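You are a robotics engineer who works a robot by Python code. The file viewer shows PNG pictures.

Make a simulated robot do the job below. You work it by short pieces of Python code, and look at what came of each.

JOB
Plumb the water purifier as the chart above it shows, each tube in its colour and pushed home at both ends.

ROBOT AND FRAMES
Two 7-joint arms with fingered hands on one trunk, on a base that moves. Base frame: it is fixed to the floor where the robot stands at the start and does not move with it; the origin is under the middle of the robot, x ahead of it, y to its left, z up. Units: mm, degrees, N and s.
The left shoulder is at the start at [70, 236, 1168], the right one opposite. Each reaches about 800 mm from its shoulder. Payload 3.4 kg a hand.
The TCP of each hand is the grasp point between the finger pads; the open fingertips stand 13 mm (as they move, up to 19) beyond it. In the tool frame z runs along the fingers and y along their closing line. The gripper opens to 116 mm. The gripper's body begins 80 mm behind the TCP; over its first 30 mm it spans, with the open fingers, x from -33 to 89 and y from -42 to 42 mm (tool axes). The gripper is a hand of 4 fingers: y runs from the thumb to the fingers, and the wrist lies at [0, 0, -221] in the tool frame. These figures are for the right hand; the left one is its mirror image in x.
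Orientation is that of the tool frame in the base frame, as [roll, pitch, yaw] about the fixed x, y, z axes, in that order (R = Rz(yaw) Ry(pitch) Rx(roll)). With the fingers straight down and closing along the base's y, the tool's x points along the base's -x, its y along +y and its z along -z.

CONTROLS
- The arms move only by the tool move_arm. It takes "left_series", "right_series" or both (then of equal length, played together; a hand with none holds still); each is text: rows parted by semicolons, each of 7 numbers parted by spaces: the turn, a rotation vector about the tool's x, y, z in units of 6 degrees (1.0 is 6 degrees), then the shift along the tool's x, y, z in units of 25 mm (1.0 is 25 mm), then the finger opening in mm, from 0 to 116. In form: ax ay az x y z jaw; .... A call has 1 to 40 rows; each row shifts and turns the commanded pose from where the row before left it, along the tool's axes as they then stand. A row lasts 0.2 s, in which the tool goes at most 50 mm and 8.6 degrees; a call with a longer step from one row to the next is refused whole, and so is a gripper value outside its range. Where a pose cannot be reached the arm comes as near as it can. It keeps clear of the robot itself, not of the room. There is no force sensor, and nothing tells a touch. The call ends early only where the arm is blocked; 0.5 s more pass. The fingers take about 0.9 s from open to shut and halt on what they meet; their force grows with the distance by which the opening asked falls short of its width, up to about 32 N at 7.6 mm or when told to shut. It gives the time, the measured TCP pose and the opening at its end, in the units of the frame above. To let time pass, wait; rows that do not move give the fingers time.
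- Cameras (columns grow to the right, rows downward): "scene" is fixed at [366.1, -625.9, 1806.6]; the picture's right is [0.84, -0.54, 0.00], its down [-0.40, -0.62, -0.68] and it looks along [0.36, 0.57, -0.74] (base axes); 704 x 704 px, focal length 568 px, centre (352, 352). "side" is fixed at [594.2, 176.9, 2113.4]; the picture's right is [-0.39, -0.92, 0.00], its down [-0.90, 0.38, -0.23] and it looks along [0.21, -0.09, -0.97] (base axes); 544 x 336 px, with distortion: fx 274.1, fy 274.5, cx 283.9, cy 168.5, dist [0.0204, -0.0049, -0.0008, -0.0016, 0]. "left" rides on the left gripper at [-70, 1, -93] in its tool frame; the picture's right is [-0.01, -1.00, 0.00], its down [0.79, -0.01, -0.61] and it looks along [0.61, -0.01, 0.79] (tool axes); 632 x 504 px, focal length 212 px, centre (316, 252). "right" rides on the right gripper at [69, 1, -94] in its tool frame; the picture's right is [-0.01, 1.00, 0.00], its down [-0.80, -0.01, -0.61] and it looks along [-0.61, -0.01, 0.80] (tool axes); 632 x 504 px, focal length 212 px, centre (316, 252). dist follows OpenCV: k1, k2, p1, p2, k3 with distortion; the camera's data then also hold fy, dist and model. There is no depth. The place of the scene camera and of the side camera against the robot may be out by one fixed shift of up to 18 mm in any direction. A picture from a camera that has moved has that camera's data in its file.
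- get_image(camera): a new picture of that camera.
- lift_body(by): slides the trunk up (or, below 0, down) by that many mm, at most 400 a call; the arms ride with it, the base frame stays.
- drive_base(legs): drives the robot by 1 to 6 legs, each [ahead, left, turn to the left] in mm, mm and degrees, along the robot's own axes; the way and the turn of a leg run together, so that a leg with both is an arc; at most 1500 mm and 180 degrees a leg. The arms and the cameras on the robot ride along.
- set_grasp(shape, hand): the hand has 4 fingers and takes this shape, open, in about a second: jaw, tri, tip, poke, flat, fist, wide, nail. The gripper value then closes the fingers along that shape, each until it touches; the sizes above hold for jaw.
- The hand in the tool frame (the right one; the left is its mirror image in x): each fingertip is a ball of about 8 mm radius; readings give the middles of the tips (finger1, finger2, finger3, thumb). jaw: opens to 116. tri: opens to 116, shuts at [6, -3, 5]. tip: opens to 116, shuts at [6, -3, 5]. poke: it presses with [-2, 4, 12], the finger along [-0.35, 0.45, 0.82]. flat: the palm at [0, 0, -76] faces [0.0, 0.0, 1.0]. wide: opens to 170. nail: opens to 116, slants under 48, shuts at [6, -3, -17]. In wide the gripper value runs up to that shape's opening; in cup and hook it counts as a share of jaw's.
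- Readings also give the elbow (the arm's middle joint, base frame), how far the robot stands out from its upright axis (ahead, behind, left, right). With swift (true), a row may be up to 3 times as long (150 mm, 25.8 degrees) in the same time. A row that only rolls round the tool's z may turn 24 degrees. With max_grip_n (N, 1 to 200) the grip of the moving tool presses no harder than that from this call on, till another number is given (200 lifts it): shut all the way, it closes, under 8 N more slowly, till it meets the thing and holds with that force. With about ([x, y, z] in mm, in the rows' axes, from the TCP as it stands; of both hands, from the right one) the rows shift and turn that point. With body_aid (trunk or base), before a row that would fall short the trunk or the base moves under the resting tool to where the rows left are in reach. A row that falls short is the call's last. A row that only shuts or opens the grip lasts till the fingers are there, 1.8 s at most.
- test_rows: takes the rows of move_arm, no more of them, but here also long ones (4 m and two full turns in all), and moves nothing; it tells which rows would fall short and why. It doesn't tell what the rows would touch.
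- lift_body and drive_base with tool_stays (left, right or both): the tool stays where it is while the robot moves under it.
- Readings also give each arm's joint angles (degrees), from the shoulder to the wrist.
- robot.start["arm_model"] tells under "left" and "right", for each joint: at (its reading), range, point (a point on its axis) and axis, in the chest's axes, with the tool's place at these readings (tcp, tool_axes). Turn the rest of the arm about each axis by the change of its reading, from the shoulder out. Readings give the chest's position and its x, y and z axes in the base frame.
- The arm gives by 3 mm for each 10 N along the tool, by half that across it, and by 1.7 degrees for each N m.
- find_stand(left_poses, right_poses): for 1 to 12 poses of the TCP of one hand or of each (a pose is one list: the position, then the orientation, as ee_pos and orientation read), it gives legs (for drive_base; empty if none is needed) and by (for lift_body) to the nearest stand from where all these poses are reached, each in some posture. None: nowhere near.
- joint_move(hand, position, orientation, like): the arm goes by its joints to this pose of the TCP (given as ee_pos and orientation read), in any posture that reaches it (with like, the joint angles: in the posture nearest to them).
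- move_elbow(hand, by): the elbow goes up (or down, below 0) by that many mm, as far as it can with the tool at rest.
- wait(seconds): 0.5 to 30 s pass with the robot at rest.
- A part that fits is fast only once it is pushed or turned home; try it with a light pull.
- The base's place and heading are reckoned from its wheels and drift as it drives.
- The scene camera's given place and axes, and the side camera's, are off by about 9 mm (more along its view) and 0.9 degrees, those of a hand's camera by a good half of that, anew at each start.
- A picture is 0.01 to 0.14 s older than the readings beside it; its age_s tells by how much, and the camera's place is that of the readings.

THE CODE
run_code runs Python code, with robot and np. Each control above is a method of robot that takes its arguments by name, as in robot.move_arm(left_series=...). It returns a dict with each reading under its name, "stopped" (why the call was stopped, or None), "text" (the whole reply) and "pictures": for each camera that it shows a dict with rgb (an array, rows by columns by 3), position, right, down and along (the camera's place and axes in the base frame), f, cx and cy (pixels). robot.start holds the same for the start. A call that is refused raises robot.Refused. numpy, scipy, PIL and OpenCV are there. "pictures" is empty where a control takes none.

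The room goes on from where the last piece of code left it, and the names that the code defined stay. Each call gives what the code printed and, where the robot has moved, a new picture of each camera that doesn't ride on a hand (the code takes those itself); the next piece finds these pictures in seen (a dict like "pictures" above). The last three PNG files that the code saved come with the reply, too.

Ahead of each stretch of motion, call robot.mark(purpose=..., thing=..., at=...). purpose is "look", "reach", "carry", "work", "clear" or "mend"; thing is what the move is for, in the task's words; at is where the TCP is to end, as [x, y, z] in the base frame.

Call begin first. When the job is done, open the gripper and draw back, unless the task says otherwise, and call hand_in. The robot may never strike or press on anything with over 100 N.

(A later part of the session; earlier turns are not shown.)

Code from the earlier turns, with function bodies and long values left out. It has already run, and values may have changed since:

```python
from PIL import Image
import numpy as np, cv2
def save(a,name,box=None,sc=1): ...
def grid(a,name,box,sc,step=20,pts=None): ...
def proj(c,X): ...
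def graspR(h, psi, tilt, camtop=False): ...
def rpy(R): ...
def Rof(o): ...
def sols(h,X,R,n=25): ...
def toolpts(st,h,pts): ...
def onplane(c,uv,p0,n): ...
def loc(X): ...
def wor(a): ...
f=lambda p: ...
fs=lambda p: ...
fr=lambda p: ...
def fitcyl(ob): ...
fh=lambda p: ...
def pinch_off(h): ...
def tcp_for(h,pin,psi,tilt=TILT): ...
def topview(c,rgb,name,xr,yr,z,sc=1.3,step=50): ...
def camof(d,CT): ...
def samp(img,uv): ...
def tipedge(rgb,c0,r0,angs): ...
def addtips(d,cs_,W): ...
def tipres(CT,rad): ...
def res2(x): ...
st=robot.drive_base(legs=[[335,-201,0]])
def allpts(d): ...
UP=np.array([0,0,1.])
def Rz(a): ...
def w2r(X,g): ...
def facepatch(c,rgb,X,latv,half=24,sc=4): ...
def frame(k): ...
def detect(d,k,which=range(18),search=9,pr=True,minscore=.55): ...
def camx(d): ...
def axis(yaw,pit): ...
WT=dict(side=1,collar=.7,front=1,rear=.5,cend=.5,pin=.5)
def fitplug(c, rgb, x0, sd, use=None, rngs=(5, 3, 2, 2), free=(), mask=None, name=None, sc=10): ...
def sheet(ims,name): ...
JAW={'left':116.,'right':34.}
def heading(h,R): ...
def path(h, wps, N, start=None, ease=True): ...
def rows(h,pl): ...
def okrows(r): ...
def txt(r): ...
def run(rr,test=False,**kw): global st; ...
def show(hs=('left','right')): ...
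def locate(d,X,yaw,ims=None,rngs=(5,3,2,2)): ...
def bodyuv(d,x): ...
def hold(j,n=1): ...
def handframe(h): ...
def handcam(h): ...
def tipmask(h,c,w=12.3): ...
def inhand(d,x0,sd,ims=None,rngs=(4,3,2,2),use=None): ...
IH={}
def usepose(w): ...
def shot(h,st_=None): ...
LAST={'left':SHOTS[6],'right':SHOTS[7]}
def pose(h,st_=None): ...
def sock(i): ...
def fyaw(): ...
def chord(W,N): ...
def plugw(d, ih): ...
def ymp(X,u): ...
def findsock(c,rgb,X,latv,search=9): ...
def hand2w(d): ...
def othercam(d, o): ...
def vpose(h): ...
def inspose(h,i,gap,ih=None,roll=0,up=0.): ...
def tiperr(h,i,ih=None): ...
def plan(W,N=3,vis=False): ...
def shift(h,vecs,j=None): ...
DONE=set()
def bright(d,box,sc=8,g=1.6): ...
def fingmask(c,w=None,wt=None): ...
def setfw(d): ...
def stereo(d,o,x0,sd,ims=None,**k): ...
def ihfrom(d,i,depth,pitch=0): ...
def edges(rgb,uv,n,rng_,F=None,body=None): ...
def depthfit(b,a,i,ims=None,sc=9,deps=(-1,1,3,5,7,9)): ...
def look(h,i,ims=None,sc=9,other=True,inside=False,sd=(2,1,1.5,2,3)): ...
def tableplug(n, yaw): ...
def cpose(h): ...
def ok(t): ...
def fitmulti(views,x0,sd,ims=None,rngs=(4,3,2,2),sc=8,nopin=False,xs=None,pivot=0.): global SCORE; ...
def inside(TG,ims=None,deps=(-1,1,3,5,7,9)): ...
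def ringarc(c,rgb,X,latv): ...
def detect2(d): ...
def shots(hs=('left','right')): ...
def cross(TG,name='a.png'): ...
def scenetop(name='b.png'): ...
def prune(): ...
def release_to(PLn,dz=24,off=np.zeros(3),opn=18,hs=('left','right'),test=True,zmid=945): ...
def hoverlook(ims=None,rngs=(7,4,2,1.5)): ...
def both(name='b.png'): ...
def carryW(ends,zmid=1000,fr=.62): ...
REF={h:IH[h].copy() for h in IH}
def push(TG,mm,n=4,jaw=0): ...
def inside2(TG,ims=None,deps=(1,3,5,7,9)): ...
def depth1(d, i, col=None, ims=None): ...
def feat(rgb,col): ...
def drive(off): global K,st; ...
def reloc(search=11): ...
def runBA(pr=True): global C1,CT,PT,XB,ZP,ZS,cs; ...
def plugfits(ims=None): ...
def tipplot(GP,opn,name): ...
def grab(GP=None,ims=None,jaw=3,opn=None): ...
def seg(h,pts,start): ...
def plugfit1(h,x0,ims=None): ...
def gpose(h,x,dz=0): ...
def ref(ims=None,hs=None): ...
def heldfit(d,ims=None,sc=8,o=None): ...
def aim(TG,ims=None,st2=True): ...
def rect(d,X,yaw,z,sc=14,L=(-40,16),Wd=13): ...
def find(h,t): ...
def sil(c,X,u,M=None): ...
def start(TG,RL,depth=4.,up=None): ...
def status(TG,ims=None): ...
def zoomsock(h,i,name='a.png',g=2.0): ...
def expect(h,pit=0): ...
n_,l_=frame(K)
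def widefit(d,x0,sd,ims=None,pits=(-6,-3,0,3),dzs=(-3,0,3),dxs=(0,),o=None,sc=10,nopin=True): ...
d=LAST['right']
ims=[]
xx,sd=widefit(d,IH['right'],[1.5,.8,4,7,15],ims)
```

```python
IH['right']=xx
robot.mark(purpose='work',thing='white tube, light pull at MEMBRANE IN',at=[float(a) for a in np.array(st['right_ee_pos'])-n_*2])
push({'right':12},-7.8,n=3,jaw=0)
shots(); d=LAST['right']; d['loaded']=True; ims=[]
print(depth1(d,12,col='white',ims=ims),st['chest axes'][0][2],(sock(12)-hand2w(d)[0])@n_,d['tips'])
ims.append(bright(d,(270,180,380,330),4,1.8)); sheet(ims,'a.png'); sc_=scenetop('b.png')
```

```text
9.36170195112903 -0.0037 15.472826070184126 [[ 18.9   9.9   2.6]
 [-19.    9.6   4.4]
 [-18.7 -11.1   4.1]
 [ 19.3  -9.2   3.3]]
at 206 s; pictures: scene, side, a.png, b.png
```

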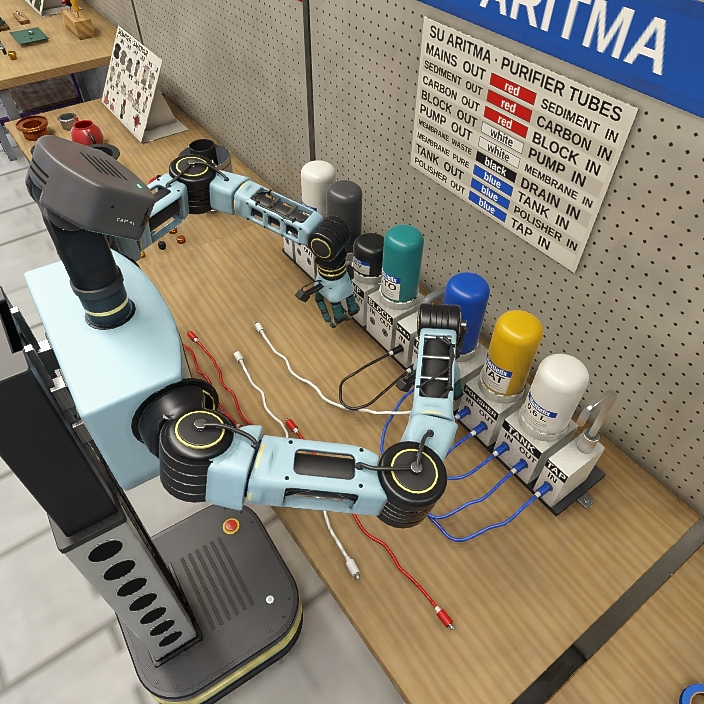

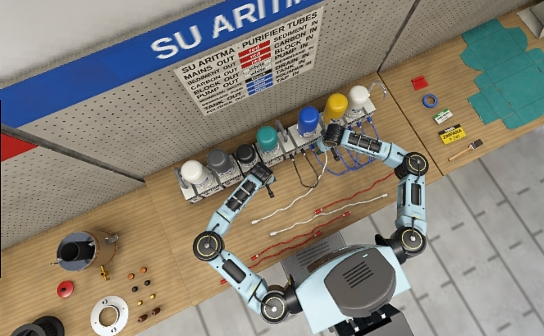

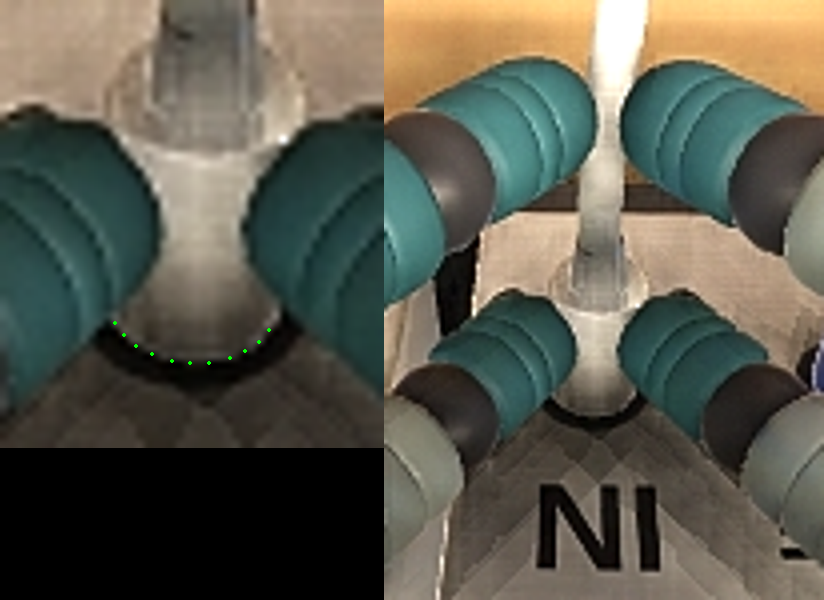

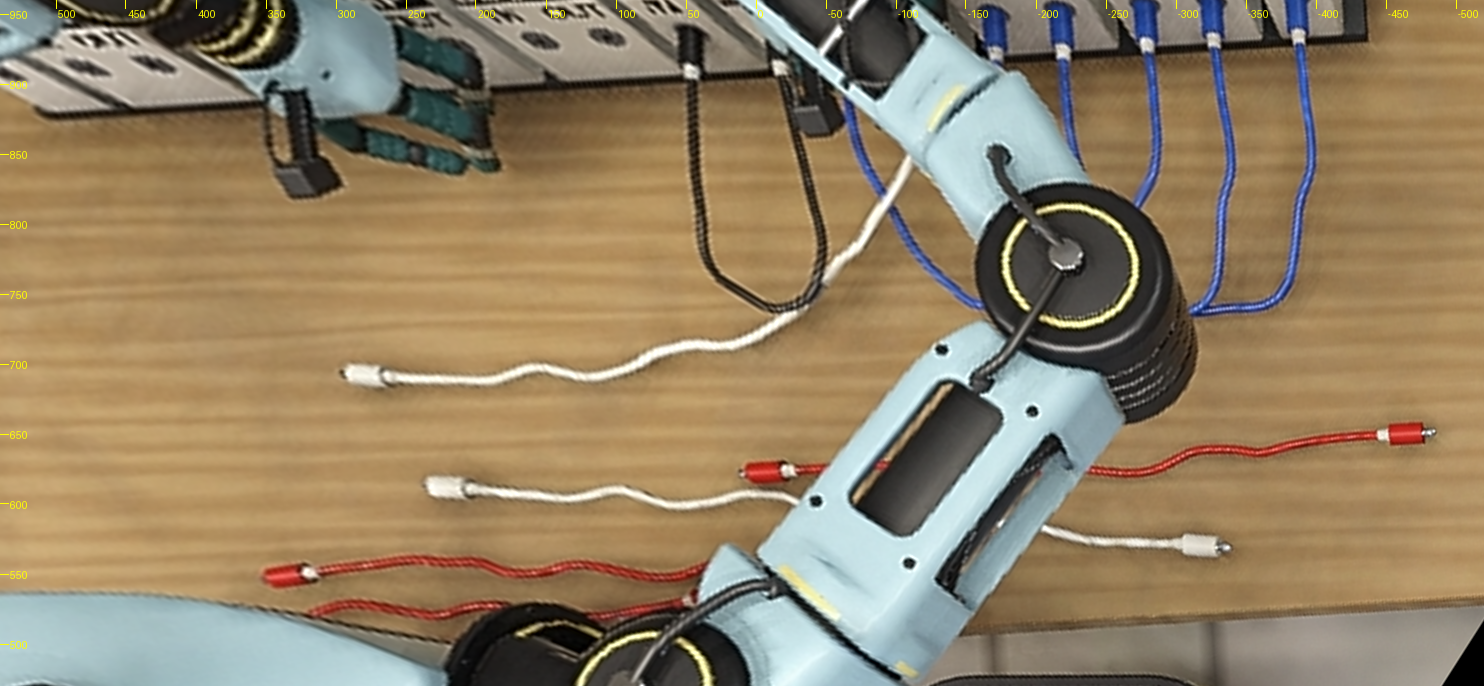

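```python
DONE.add(12); DP=13.; DPH={'left':13.,'right':13.}; COL='white'
PL={'left':np.array([689.5,289.5,ZP,86.5,0])}
pL,RL_=vpose('left'); pR,RR_=vpose('right')
g,Gm=gpose('left',PL['left'],24)
ob=np.array([835,-95,945.]); OB=graspR('right',24,3)
JAW['right']=24
W={'left':[(.5,pL+(g-pL)*.5+UP*22,graspR('left',45,1),25),(1,g,Gm,25)],
   'right':[(.3,pR+RR_@np.array([0,0,-30])-n_*14,RR_,24),(1,ob,OB,24)]}
rr=plan(W,10,vis=True); rr['right']=np.r_[hold(24),rr['right'][:-1]]; rr['right'][-1,:6]+=plan(W,10,vis=True)['right'][-1,:6]
print(len(rr['left']),len(rr['right']))
t=run(rr,test=True)
if ok(t):
    robot.mark(purpose='mend',thing='white tube, loose plug',at=[float(a) for a in g-Gm@pinch_off('left')])
    run(rr); prune(); shots(); ims=[]; x=plugfit1('left',PL['left'],ims); print(x-PL['left']); PL['left']=x; sheet(ims,'a.png'); both(); show()
```

```text
14 14
test: every row is in reach
left fingertips at the last pose, as now bent (base frame): [[696.0, 238.0, 870.0], [698.0, 276.0, 870.0], [677.0, 277.0, 871.0], [674.0, 239.0, 870.0]]
right fingertips at the last pose, as now bent (base frame): [[795.0, -102.0, 944.0], [829.0, -87.0, 945.0], [838.0, -106.0, 945.0], [803.0, -120.0, 945.0]]
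left [688.91 290.37 848.    88.1   -0.01] 44.21691973497144
[-0.59  0.87 -0.09  1.6  -0.01]
left pinch [687.42 277.43 869.93] head/tilt [86.45  0.69] roll 0.12 w 24.0 q [  90   64 -105  132   79  -79   64]
right pinch [833.63 -95.01 945.47] head/tilt [24.19  2.69] roll -0.16 w 23.5 q [ 79  43 -76 103  82 -96 -55]
at 209 s; pictures: scene, side, a.png, b.png
```

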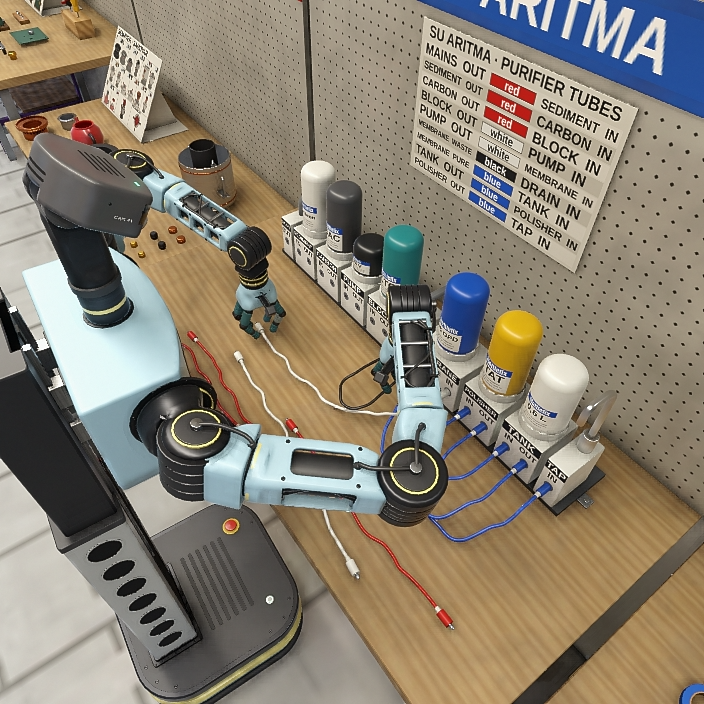

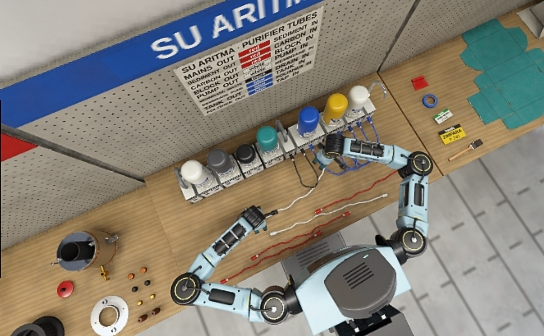

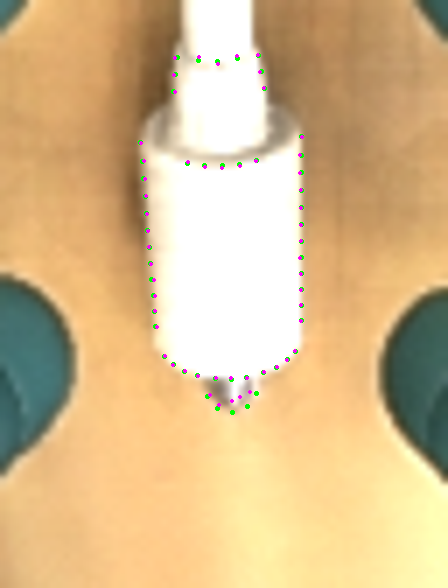

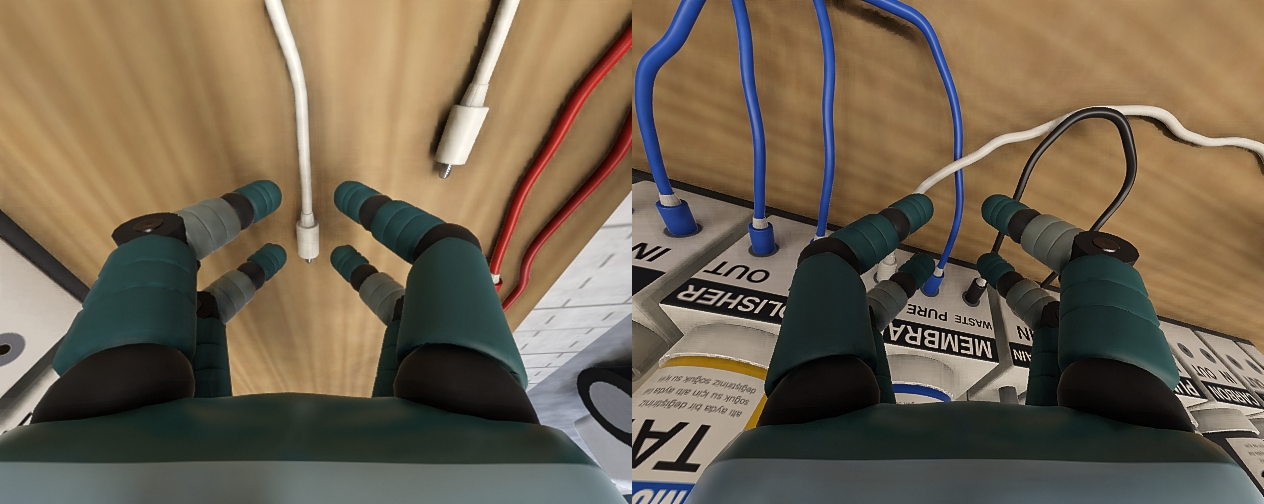

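```python
def grab2(GP,ims=None,opn=25,force=10):
    W={h:[(.6,GP[h][0]+UP*11,GP[h][1],opn),(1,*GP[h],opn)] for h in GP}
    rr=plan(W,5,vis=True); rr={h:np.r_[rr[h],hold(opn),hold(0,2)] for h in rr}
    run(rr,max_grip_n=force); ref(ims,list(GP))
    if ims is not None: ims+=[bright(LAST[h],(250,170,380,300),4,1.2) for h in GP]
GP={'left':gpose('left',PL['left'],1.1)}
robot.mark(purpose='mend',thing='white tube, loose plug',at=[float(a) for a in GP['left'][0]-GP['left'][1]@pinch_off('left')])
ims=[]; grab2(GP,ims); sheet(ims,'a.png'); show(['left'])
```

```text
left ih [13.16  2.84 -1.19  4.09 -0.37] score 33 pinch [688.8  276.45 849.03] tips [ 10.8  13.1 -16.1  -8.6] [5.4 5.1 4.9 5.4]
left pinch [688.8  276.45 849.03] head/tilt [88.01  0.53] roll 0.05 w 4.3 q [  87   63 -106  130   76  -77   66]
at 212 s; pictures: scene, side, a.png
```

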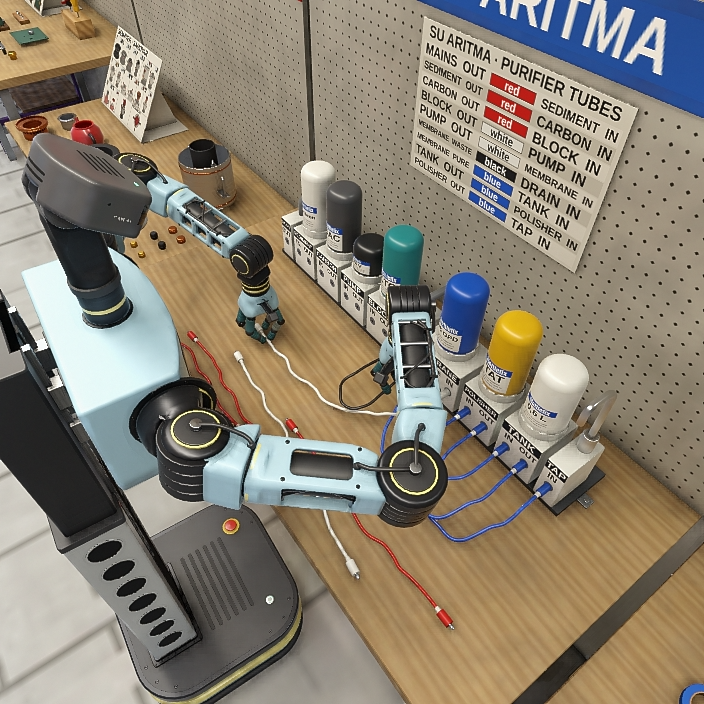

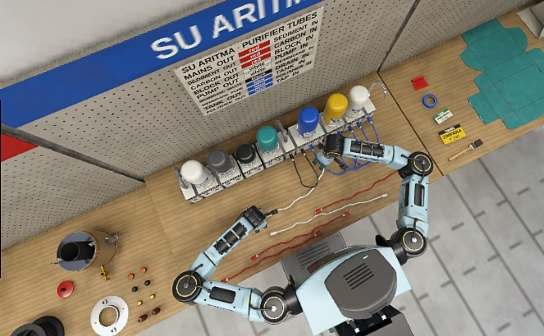

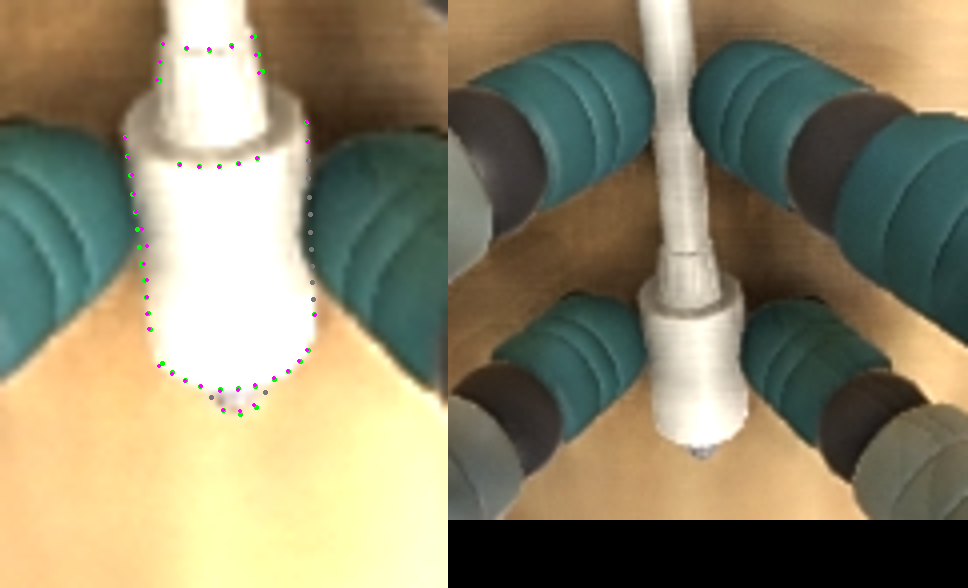

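```python
ims=[]; ref(ims,['left']); TG={'left':6}
e,E=inspose('left',6,10,ih=REF['left'],up=4)
p,R=vpose('left')
W={'left':[(.2,p+[2,-16,36],graspR('left',82,.5),0),(.62,np.array([770,190,915]),graspR('left',32,2.5),0),(1,e,E,0)]}
rr=plan(W,12,vis=True); print(len(rr['left']),e,heading('left',E),np.round(rr['left'][:5,3:6]*25,1))
t=run(rr,test=True)
if ok(t):
    robot.mark(purpose='carry',thing='white tube, plug to PUMP OUT',at=[float(a) for a in e-E@pinch_off('left')])
    run(rr); prune(); shots(); d=LAST['left']; ims=[]; COL='plain'
    xx,sd=widefit(d,REF['left'],[.5,1,1.2,7,15],ims,pits=(-8,-4,0,4,8),dzs=(-2,0)); print(xx,sd,SCORE,tiperr('left',6,xx),d['tips'],list(d['obs']),list(LAST['right']['obs']))
    x2,sd=stereo(d,LAST['right'],REF['left'],[1,1,1.5,7,15],ims,rngs=(2,1.5),pivot=13,xs=xx,sc=8); print(x2,sd,SCORE)
    sheet(ims,'a.png'); both(); show(['left'])
```

```text
left ih [13.07  3.33 -1.31  4.58  0.05] score 26 pinch [688.97 276.29 849.28] tips [ 10.8  13.1 -16.1  -8.6] [5.4 5.1 4.9 5.4]
23 [860.79 168.45 899.99] (np.float64(-0.7337216294403125), np.float64(4.439950295491203)) [[-1.   0.  -4.1]
 [-1.5  0.  -5.5]
 [-2.2  0.1 -6.5]
 [-2.9  0.1 -7.1]
 [-3.6  0.3 -7. ]]
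test: every row is in reach
left fingertips at the last pose, as now bent (base frame): [[823.0, 159.0, 894.0], [861.0, 159.0, 898.0], [861.0, 183.0, 899.0], [823.0, 176.0, 894.0]]
[12.66  4.54  3.43  5.19 16.02] [0.42 0.28 0.56 0.74 1.5 ] 10.122077483901439 [-10.45   1.63   4.33   0.75  20.06] [[-18.7   9.7   6.7]
 [ 18.7   3.8   2.6]
 [ 19.3  -8.2   2.4]
 [-19.3  -6.6   5.9]] ['s3', 's6', 's4', 's9', 's10'] ['s9', 's10']
[12.96  4.76  2.93  5.65 16.09] [0.48 0.28 0.53 0.75 1.23] 12.614959329576967
left pinch [861.73 169.11 896.67] head/tilt [-0.51  4.49] roll -0.49 w 0.0 q [  92   33 -100   94   87  -79  -30]
at 218 s; pictures: scene, side, a.png, b.png
```

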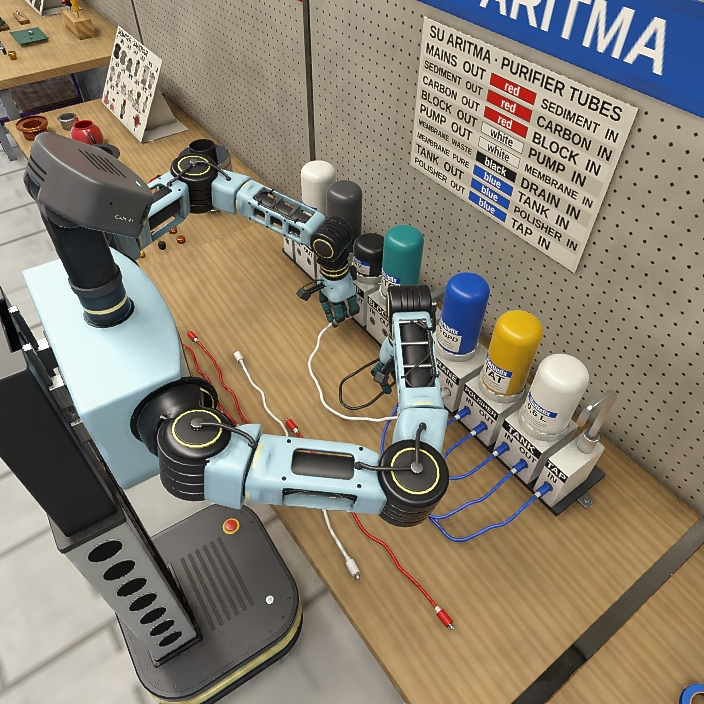

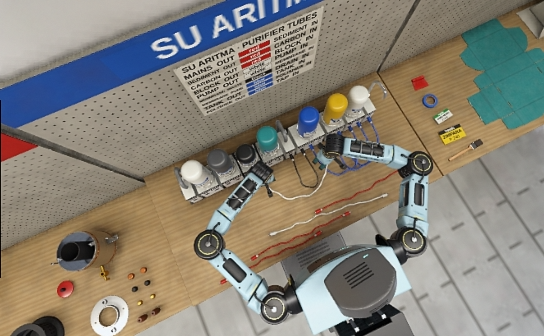

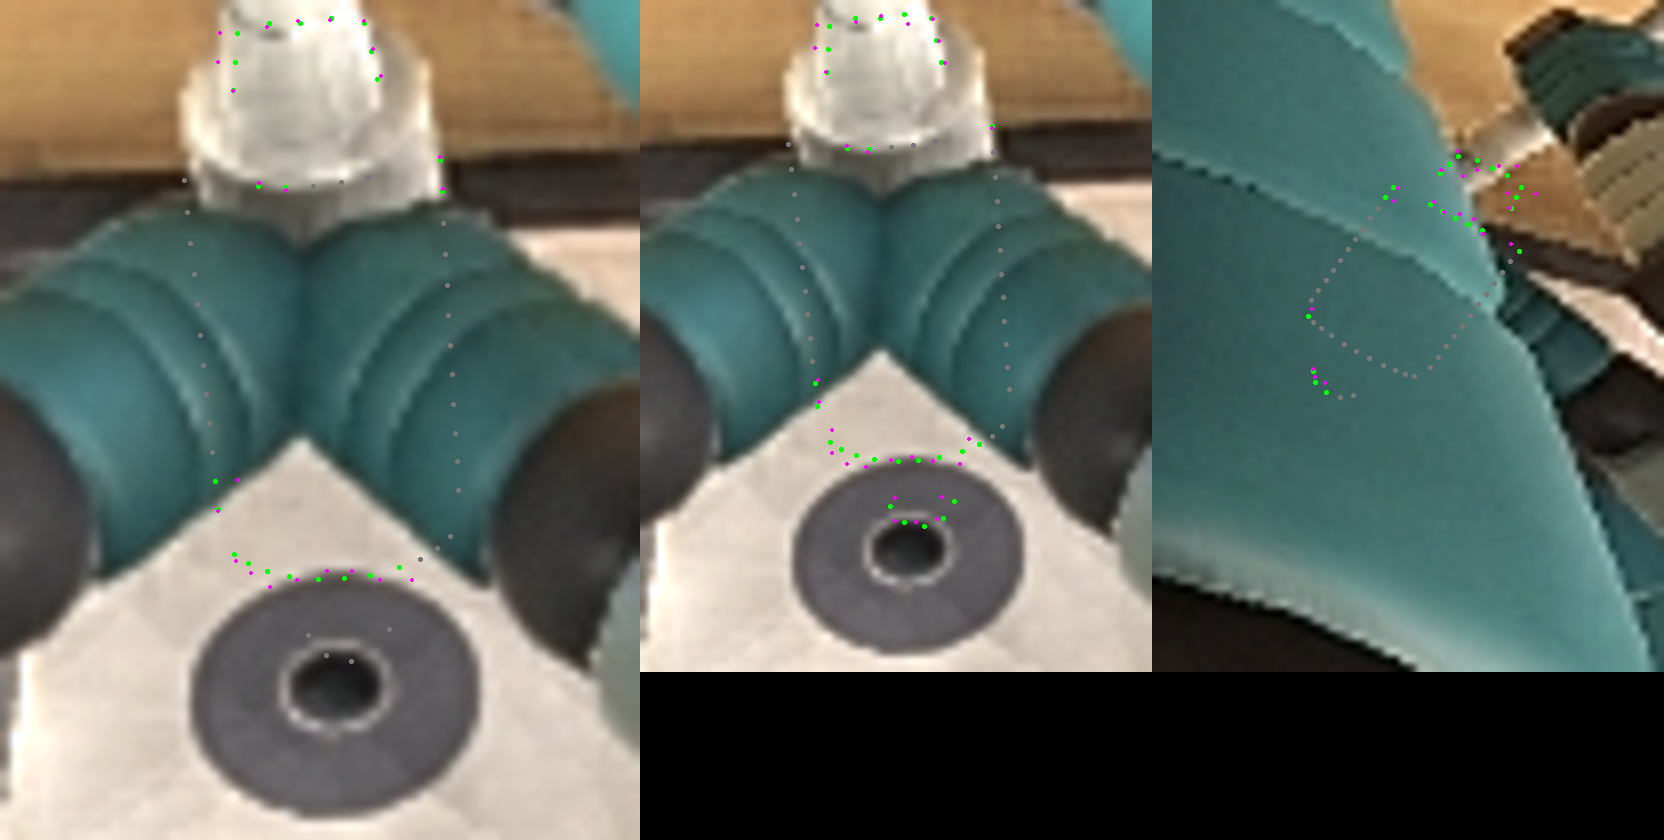

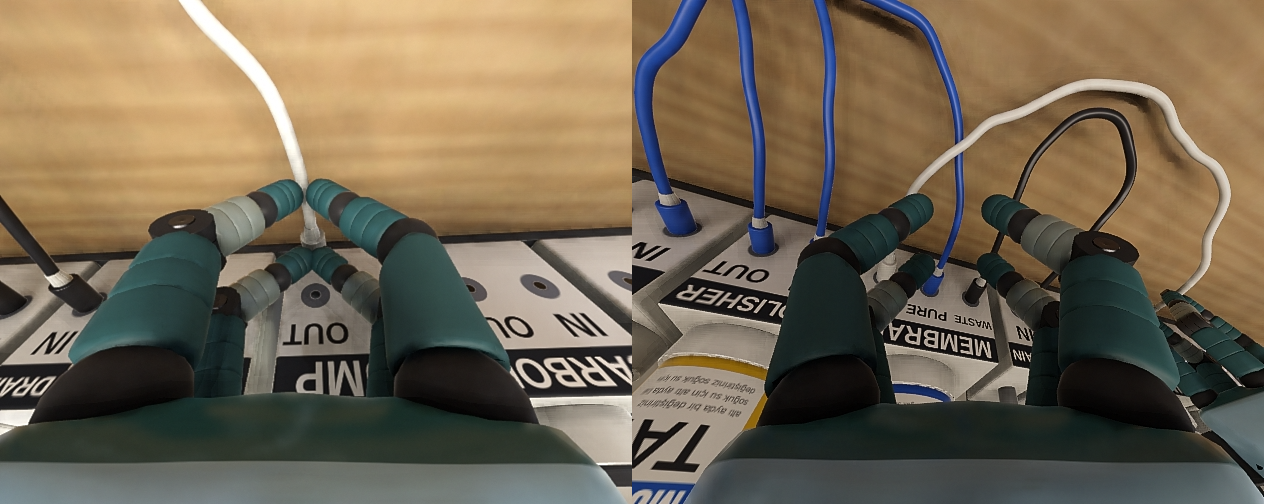

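```python
d=shot('left'); o=shot('right')
sheet([bright(d,(275,190,355,300),9,1.3),bright(o,(500,260,600,370),9,1.5)],'a.png')
sc_=robot.get_image(camera='scene')['pictures']['scene']['rgb']; save(sc_,'b.png',(300,280,380,350),12)
```

```text
at 218 s; pictures: a.png, b.png
```

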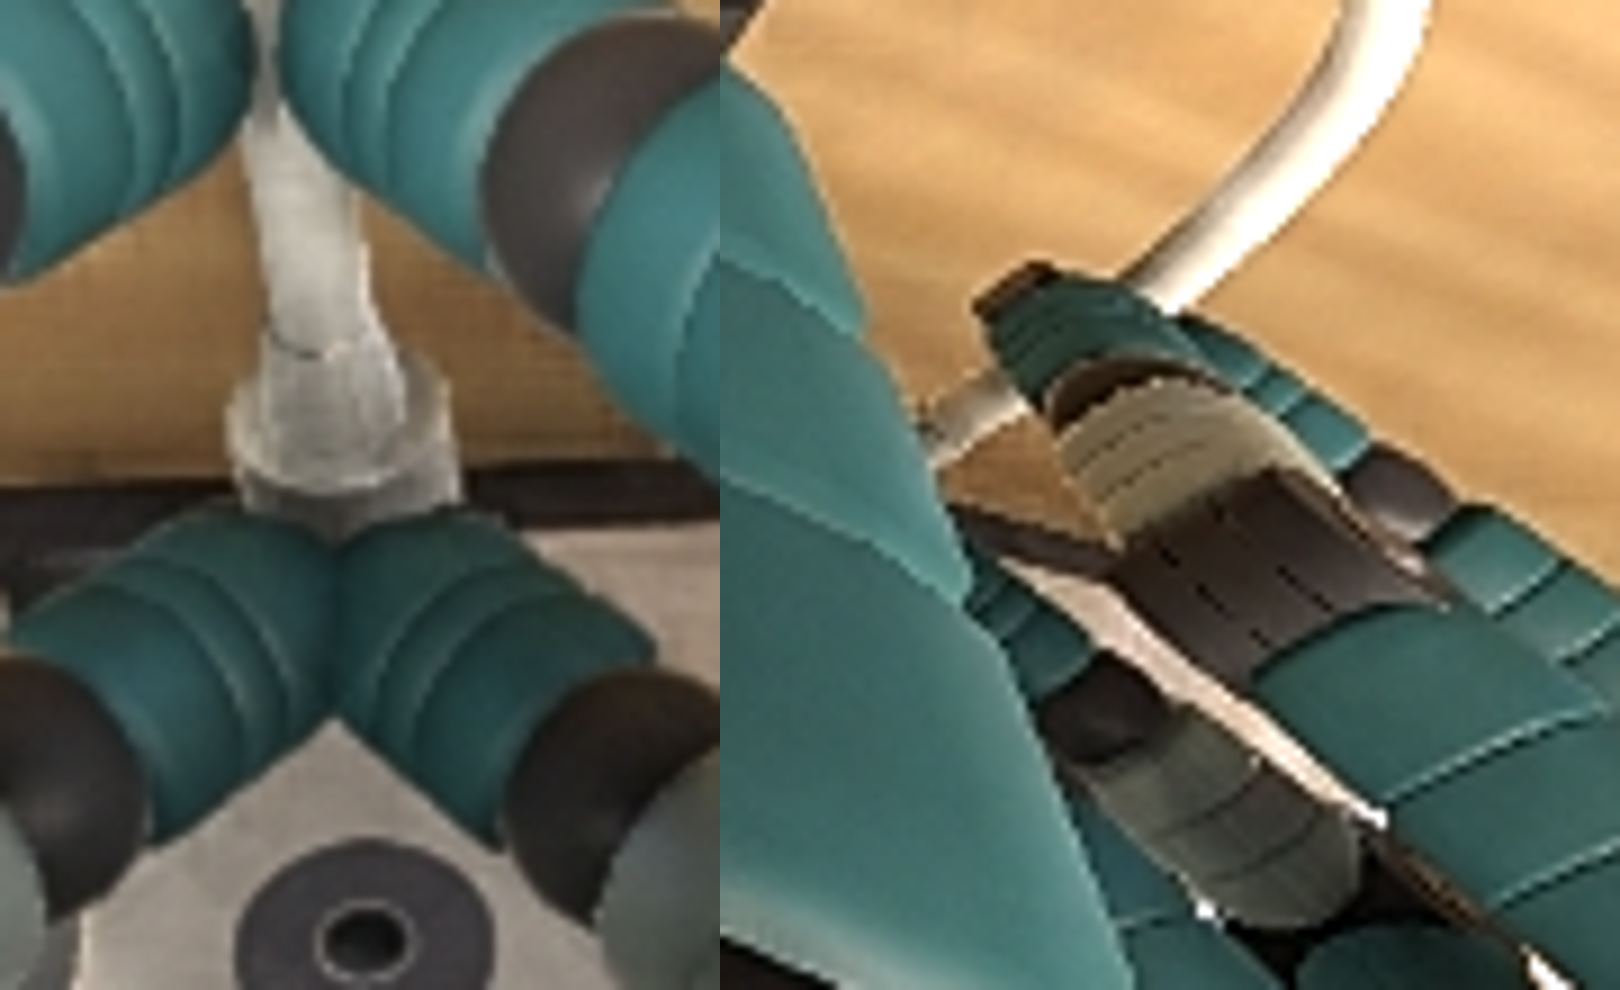

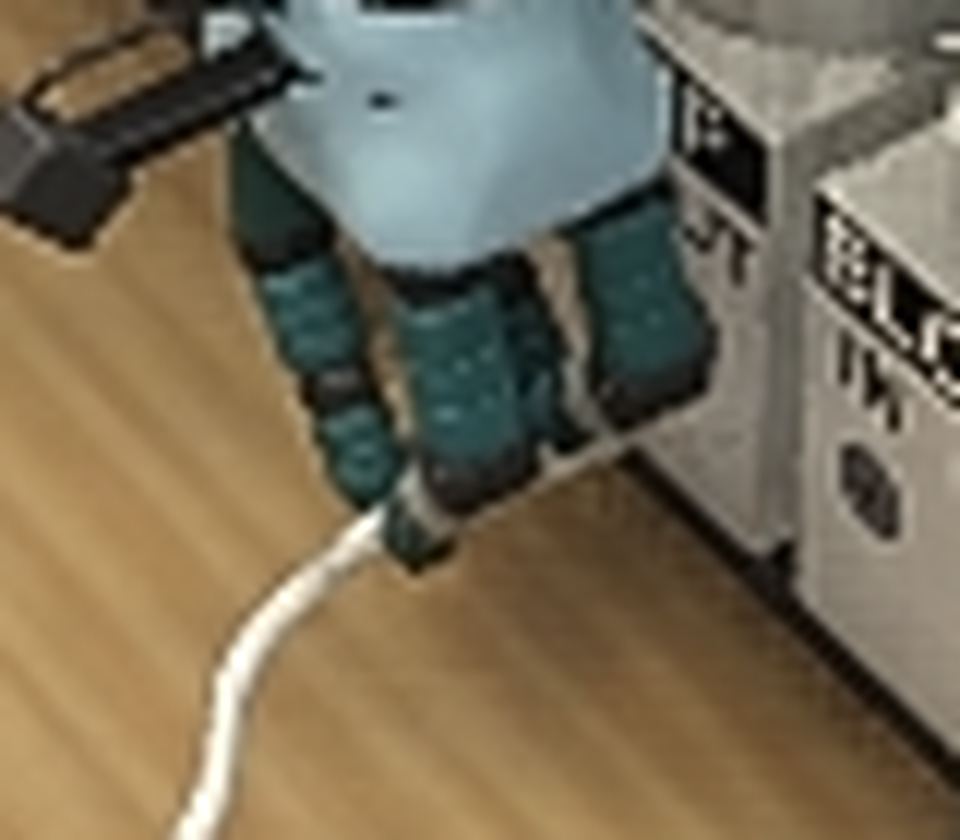

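```python
WT0=dict(WT); WT['front']=0; WT['pin']=0
res=[]
for pit in (-18,-12,-6,0):
    xs=np.r_[np.array([-17,1.5,-9.5])+24.3*axis(6,pit),6,pit]
    xx,sd=stereo(d,None,[6,3.5,-12.3,6,-10],[5,2,.8,7,12],None,rngs=(3,2,1.5),pivot=6,xs=xs,nopin=True); res.append((SCORE,xx)); print(xx,sd,SCORE)
res.sort(key=lambda t:-t[0]); ims=[]
xx,sd=stereo(d,o,[6,3.5,-12.3,6,-10],[5,2,.8,7,12],ims,rngs=(1.5,),pivot=6,xs=res[0][1],nopin=True,sc=10); print(xx,sd,tiperr('left',6,xx)); sheet(ims,'a.png')
WT.update(WT0)
```

```text
[ 10.49   5.02 -12.08   8.16  -8.99] [1.79 0.54 1.1  1.21 5.17] 11.238909920001603
[ 10.99   4.93 -11.77   7.64  -6.54] [1.85 0.5  1.12 1.13 5.47] 10.475531892076779
[  4.48   3.53 -11.43   5.27  -6.33] [2.29 0.44 1.13 1.24 6.66] 11.820743828192438
[  4.63   3.57 -11.5    5.35  -6.13] [2.29 0.44 1.13 1.24 6.68] 11.658838074371888
[  5.36   3.57 -12.35   5.24  -5.56] [0.52 0.26 0.87 0.85 2.38] [-15.91   1.61 -15.71   0.91  -1.54]
at 218 s; pictures: a.png
```

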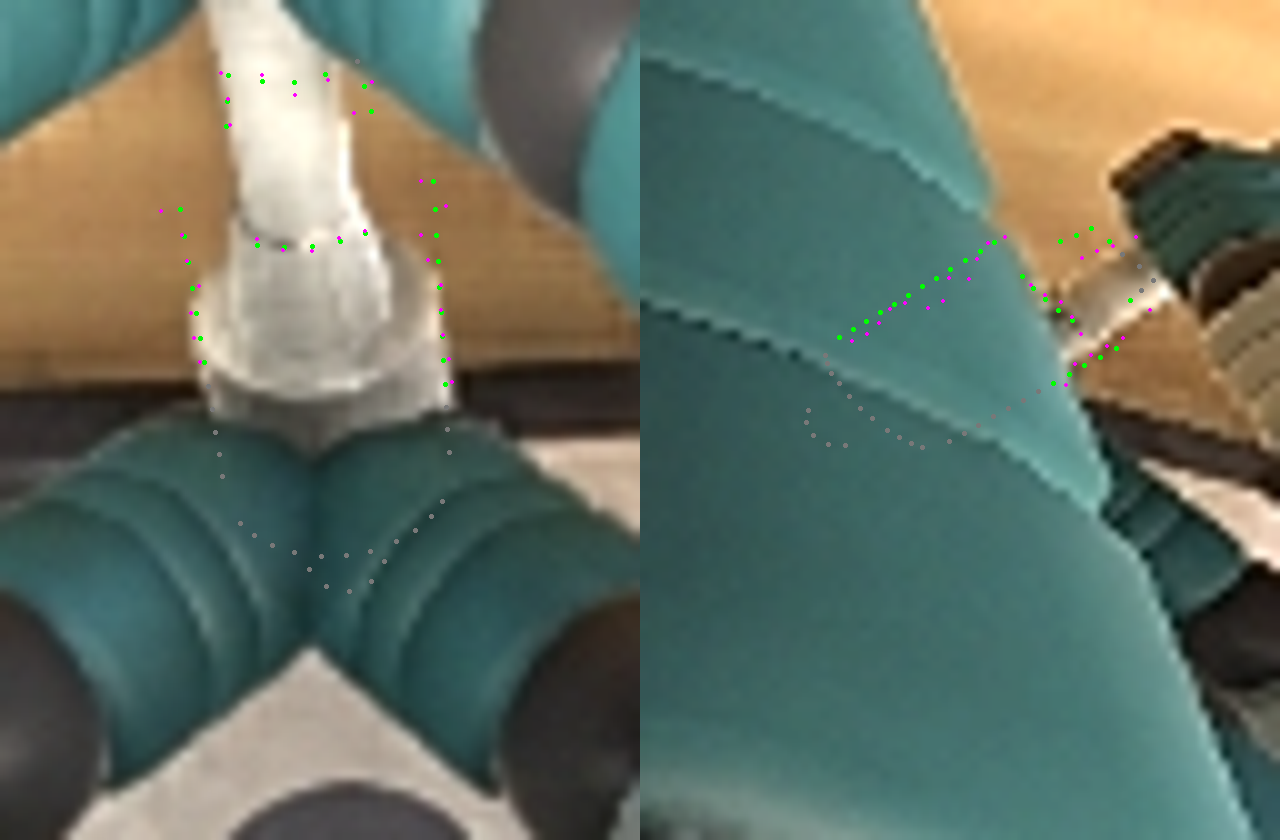

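```python
WT['front']=0; WT['pin']=0
ims=[]
xx,sd=stereo(d,None,[12.3,4.8,-13.5,7,-11],[1,2,1.5,7,12],ims,rngs=(2,1.5),pivot=12.3,nopin=True,sc=10); print(xx,sd,SCORE,tiperr('left',6,xx))
c2=othercam(d,o); uv=sil(c2,xx[:3],axis(xx[3],xx[4]))[0]; grid(np.clip(o['rgb']*1.5,0,255).astype(np.uint8),'/tmp/t.png',(490,280,570,360),10,0,pts=uv); ims.append(Image.open('/tmp/t.png').copy())
sheet(ims,'a.png'); WT.update(WT0); print(handcam('left')['p'])
```

```text
[ 11.68   5.25 -13.75   8.17 -15.3 ] [1.04 0.5  1.73 1.22 3.88] 12.922118840836836 [ -9.59   3.26 -18.17   3.73 -11.29]
[-79.71   3.13  96.4 ]
at 218 s; pictures: t.png, a.png
```

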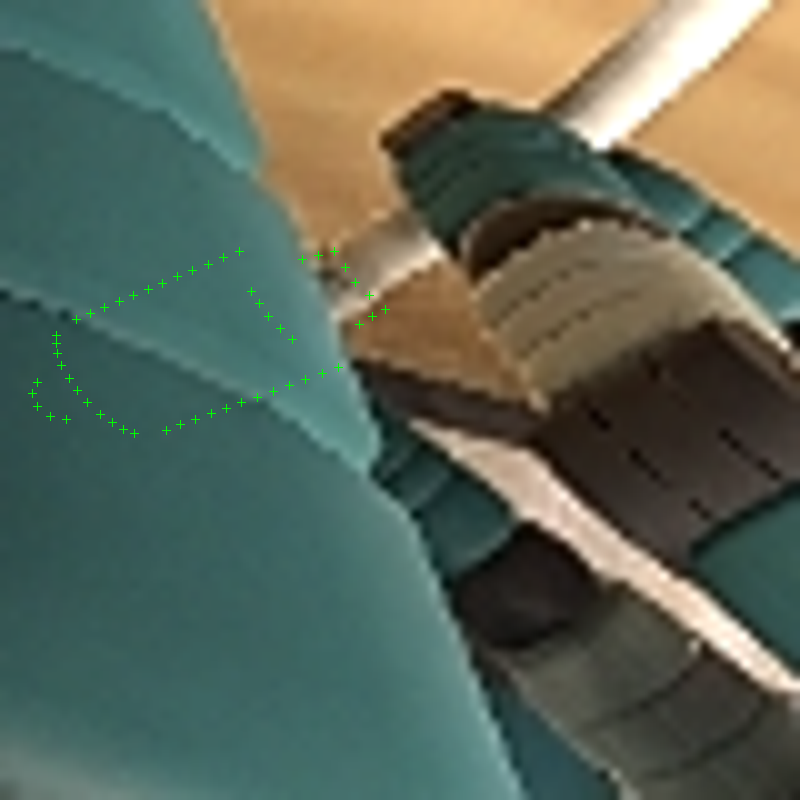

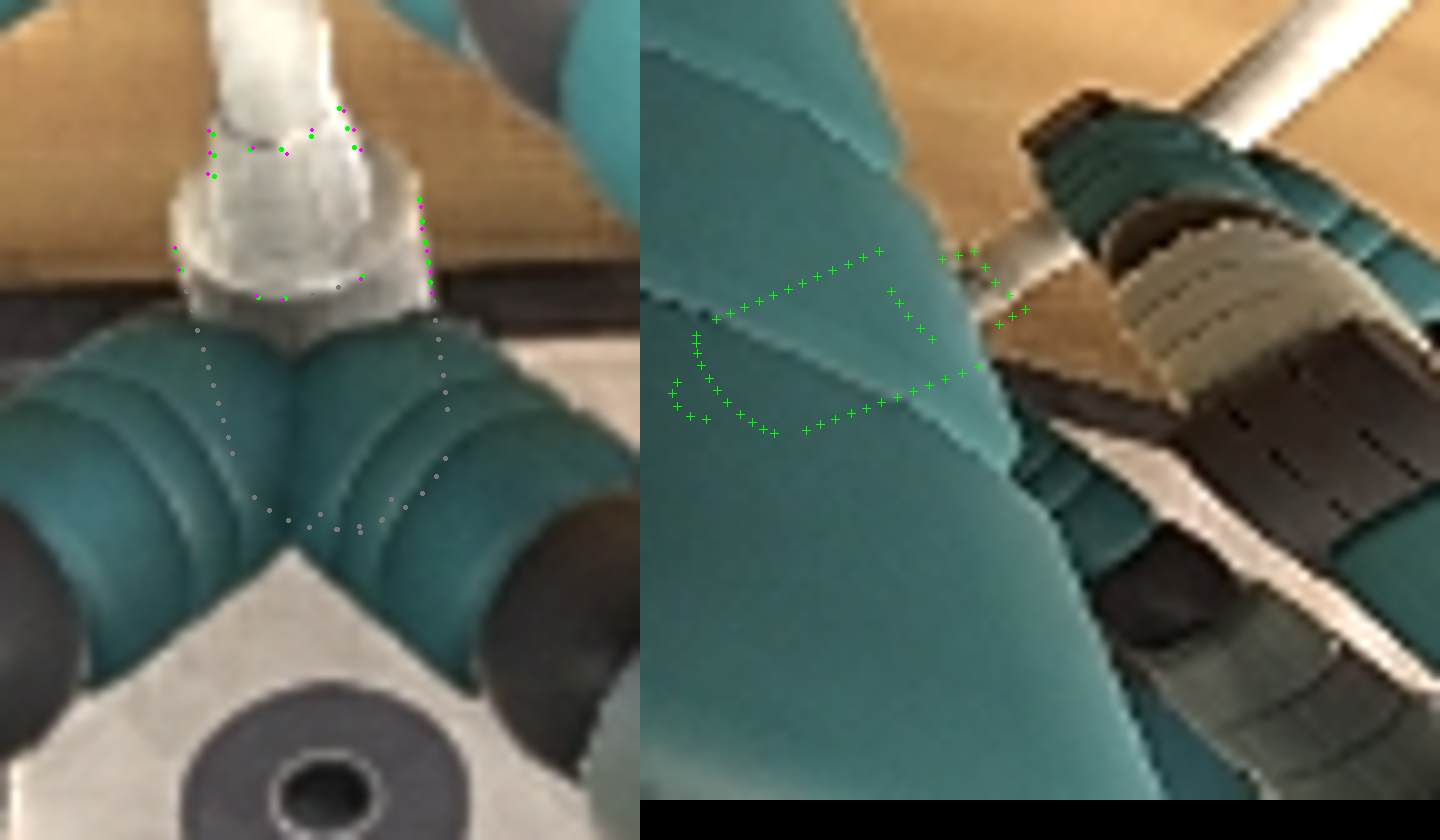

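```python
IH['left']=np.array([13.3,5.3,-15.2,8,-15.]); e,E=inspose('left',6,9)
pR,RR_=vpose('right')
def predcam(h,p,R):
    c=handcam(h); Rw=R@handframe(h).T; c=dict(c); c['p']=p+Rw@c['p']; c['R']=Rw@c['R']; return c
for hd,pp in ((14,pR),(10,pR),(12,pR+[10,40,-10]),(6,pR+[10,40,-10])):
    c=predcam('right',pp,graspR('right',hd,3)); print(hd,pp,np.round(proj(c,np.array([sock(6),sock(6)-n_*9,sock(6)-n_*45]))).tolist())
print(e,heading('left',E))
```

```text
14 [833.6  -94.87 945.66] [[537.0, 316.0], [544.0, 312.0], [574.0, 291.0]]
10 [833.6  -94.87 945.66] [[555.0, 307.0], [562.0, 302.0], [594.0, 279.0]]
12 [843.6  -54.87 935.66] [[530.0, 310.0], [537.0, 305.0], [569.0, 280.0]]
6 [843.6  -54.87 935.66] [[554.0, 296.0], [562.0, 290.0], [596.0, 261.0]]
[857.86 167.17 911.3 ] (np.float64(-4.437190142814621), np.float64(15.350295788038732))
at 218 s; pictures: none, as the robot has not moved
```

```python
W={'left':[(1,e,E,0)],'right':[(1,np.array([838,-80,936.]),graspR('right',8,3),24)]}
rr=plan(W,6,vis=True); t=run(rr,test=True)
if ok(t):
    robot.mark(purpose='mend',thing='white tube, plug before PUMP OUT',at=[float(a) for a in e-E@pinch_off('left')])
    run(rr); prune(); shots(); d=LAST['left']; o=LAST['right']; ims=[]
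    xx,sd=stereo(d,o,IH['left'],[1.5,2,2,7,12],ims,rngs=(3,2,1.5),pivot=13.3,sc=10); print(xx,sd,SCORE,tiperr('left',6,xx),list(d['obs']),list(o['obs']),d['tips'])
    sheet(ims,'a.png'); m=proj(camx(o),sock(6)).astype(int); sheet([bright(d,(275,200,355,310),8,1.3),bright(o,(m[0]-25,m[1]-55,m[0]+70,m[1]+25),11,1.6)],'b.png')
```

```text
test: every row is in reach
left fingertips at the last pose, as now bent (base frame): [[820.0, 160.0, 901.0], [856.0, 163.0, 915.0], [856.0, 175.0, 915.0], [821.0, 177.0, 902.0]]
right fingertips at the last pose, as now bent (base frame): [[798.0, -66.0, 934.0], [835.0, -60.0, 935.0], [841.0, -101.0, 936.0], [803.0, -106.0, 933.0]]
[ 12.31   6.56 -14.83  10.2  -13.01] [0.17 0.3  0.27 0.81 0.7 ] 32.761300793160615 [-10.21   1.51   0.86   1.82   1.9 ] ['s2', 's3', 's4', 's6', 's10'] ['s6', 's10', 's15'] [[-18.7   9.7   6.7]
 [ 18.5   3.8   3.5]
 [ 18.6 -10.1   2.9]
 [-19.3  -6.6   5.9]]
at 220 s; pictures: scene, side, a.png, b.png
```

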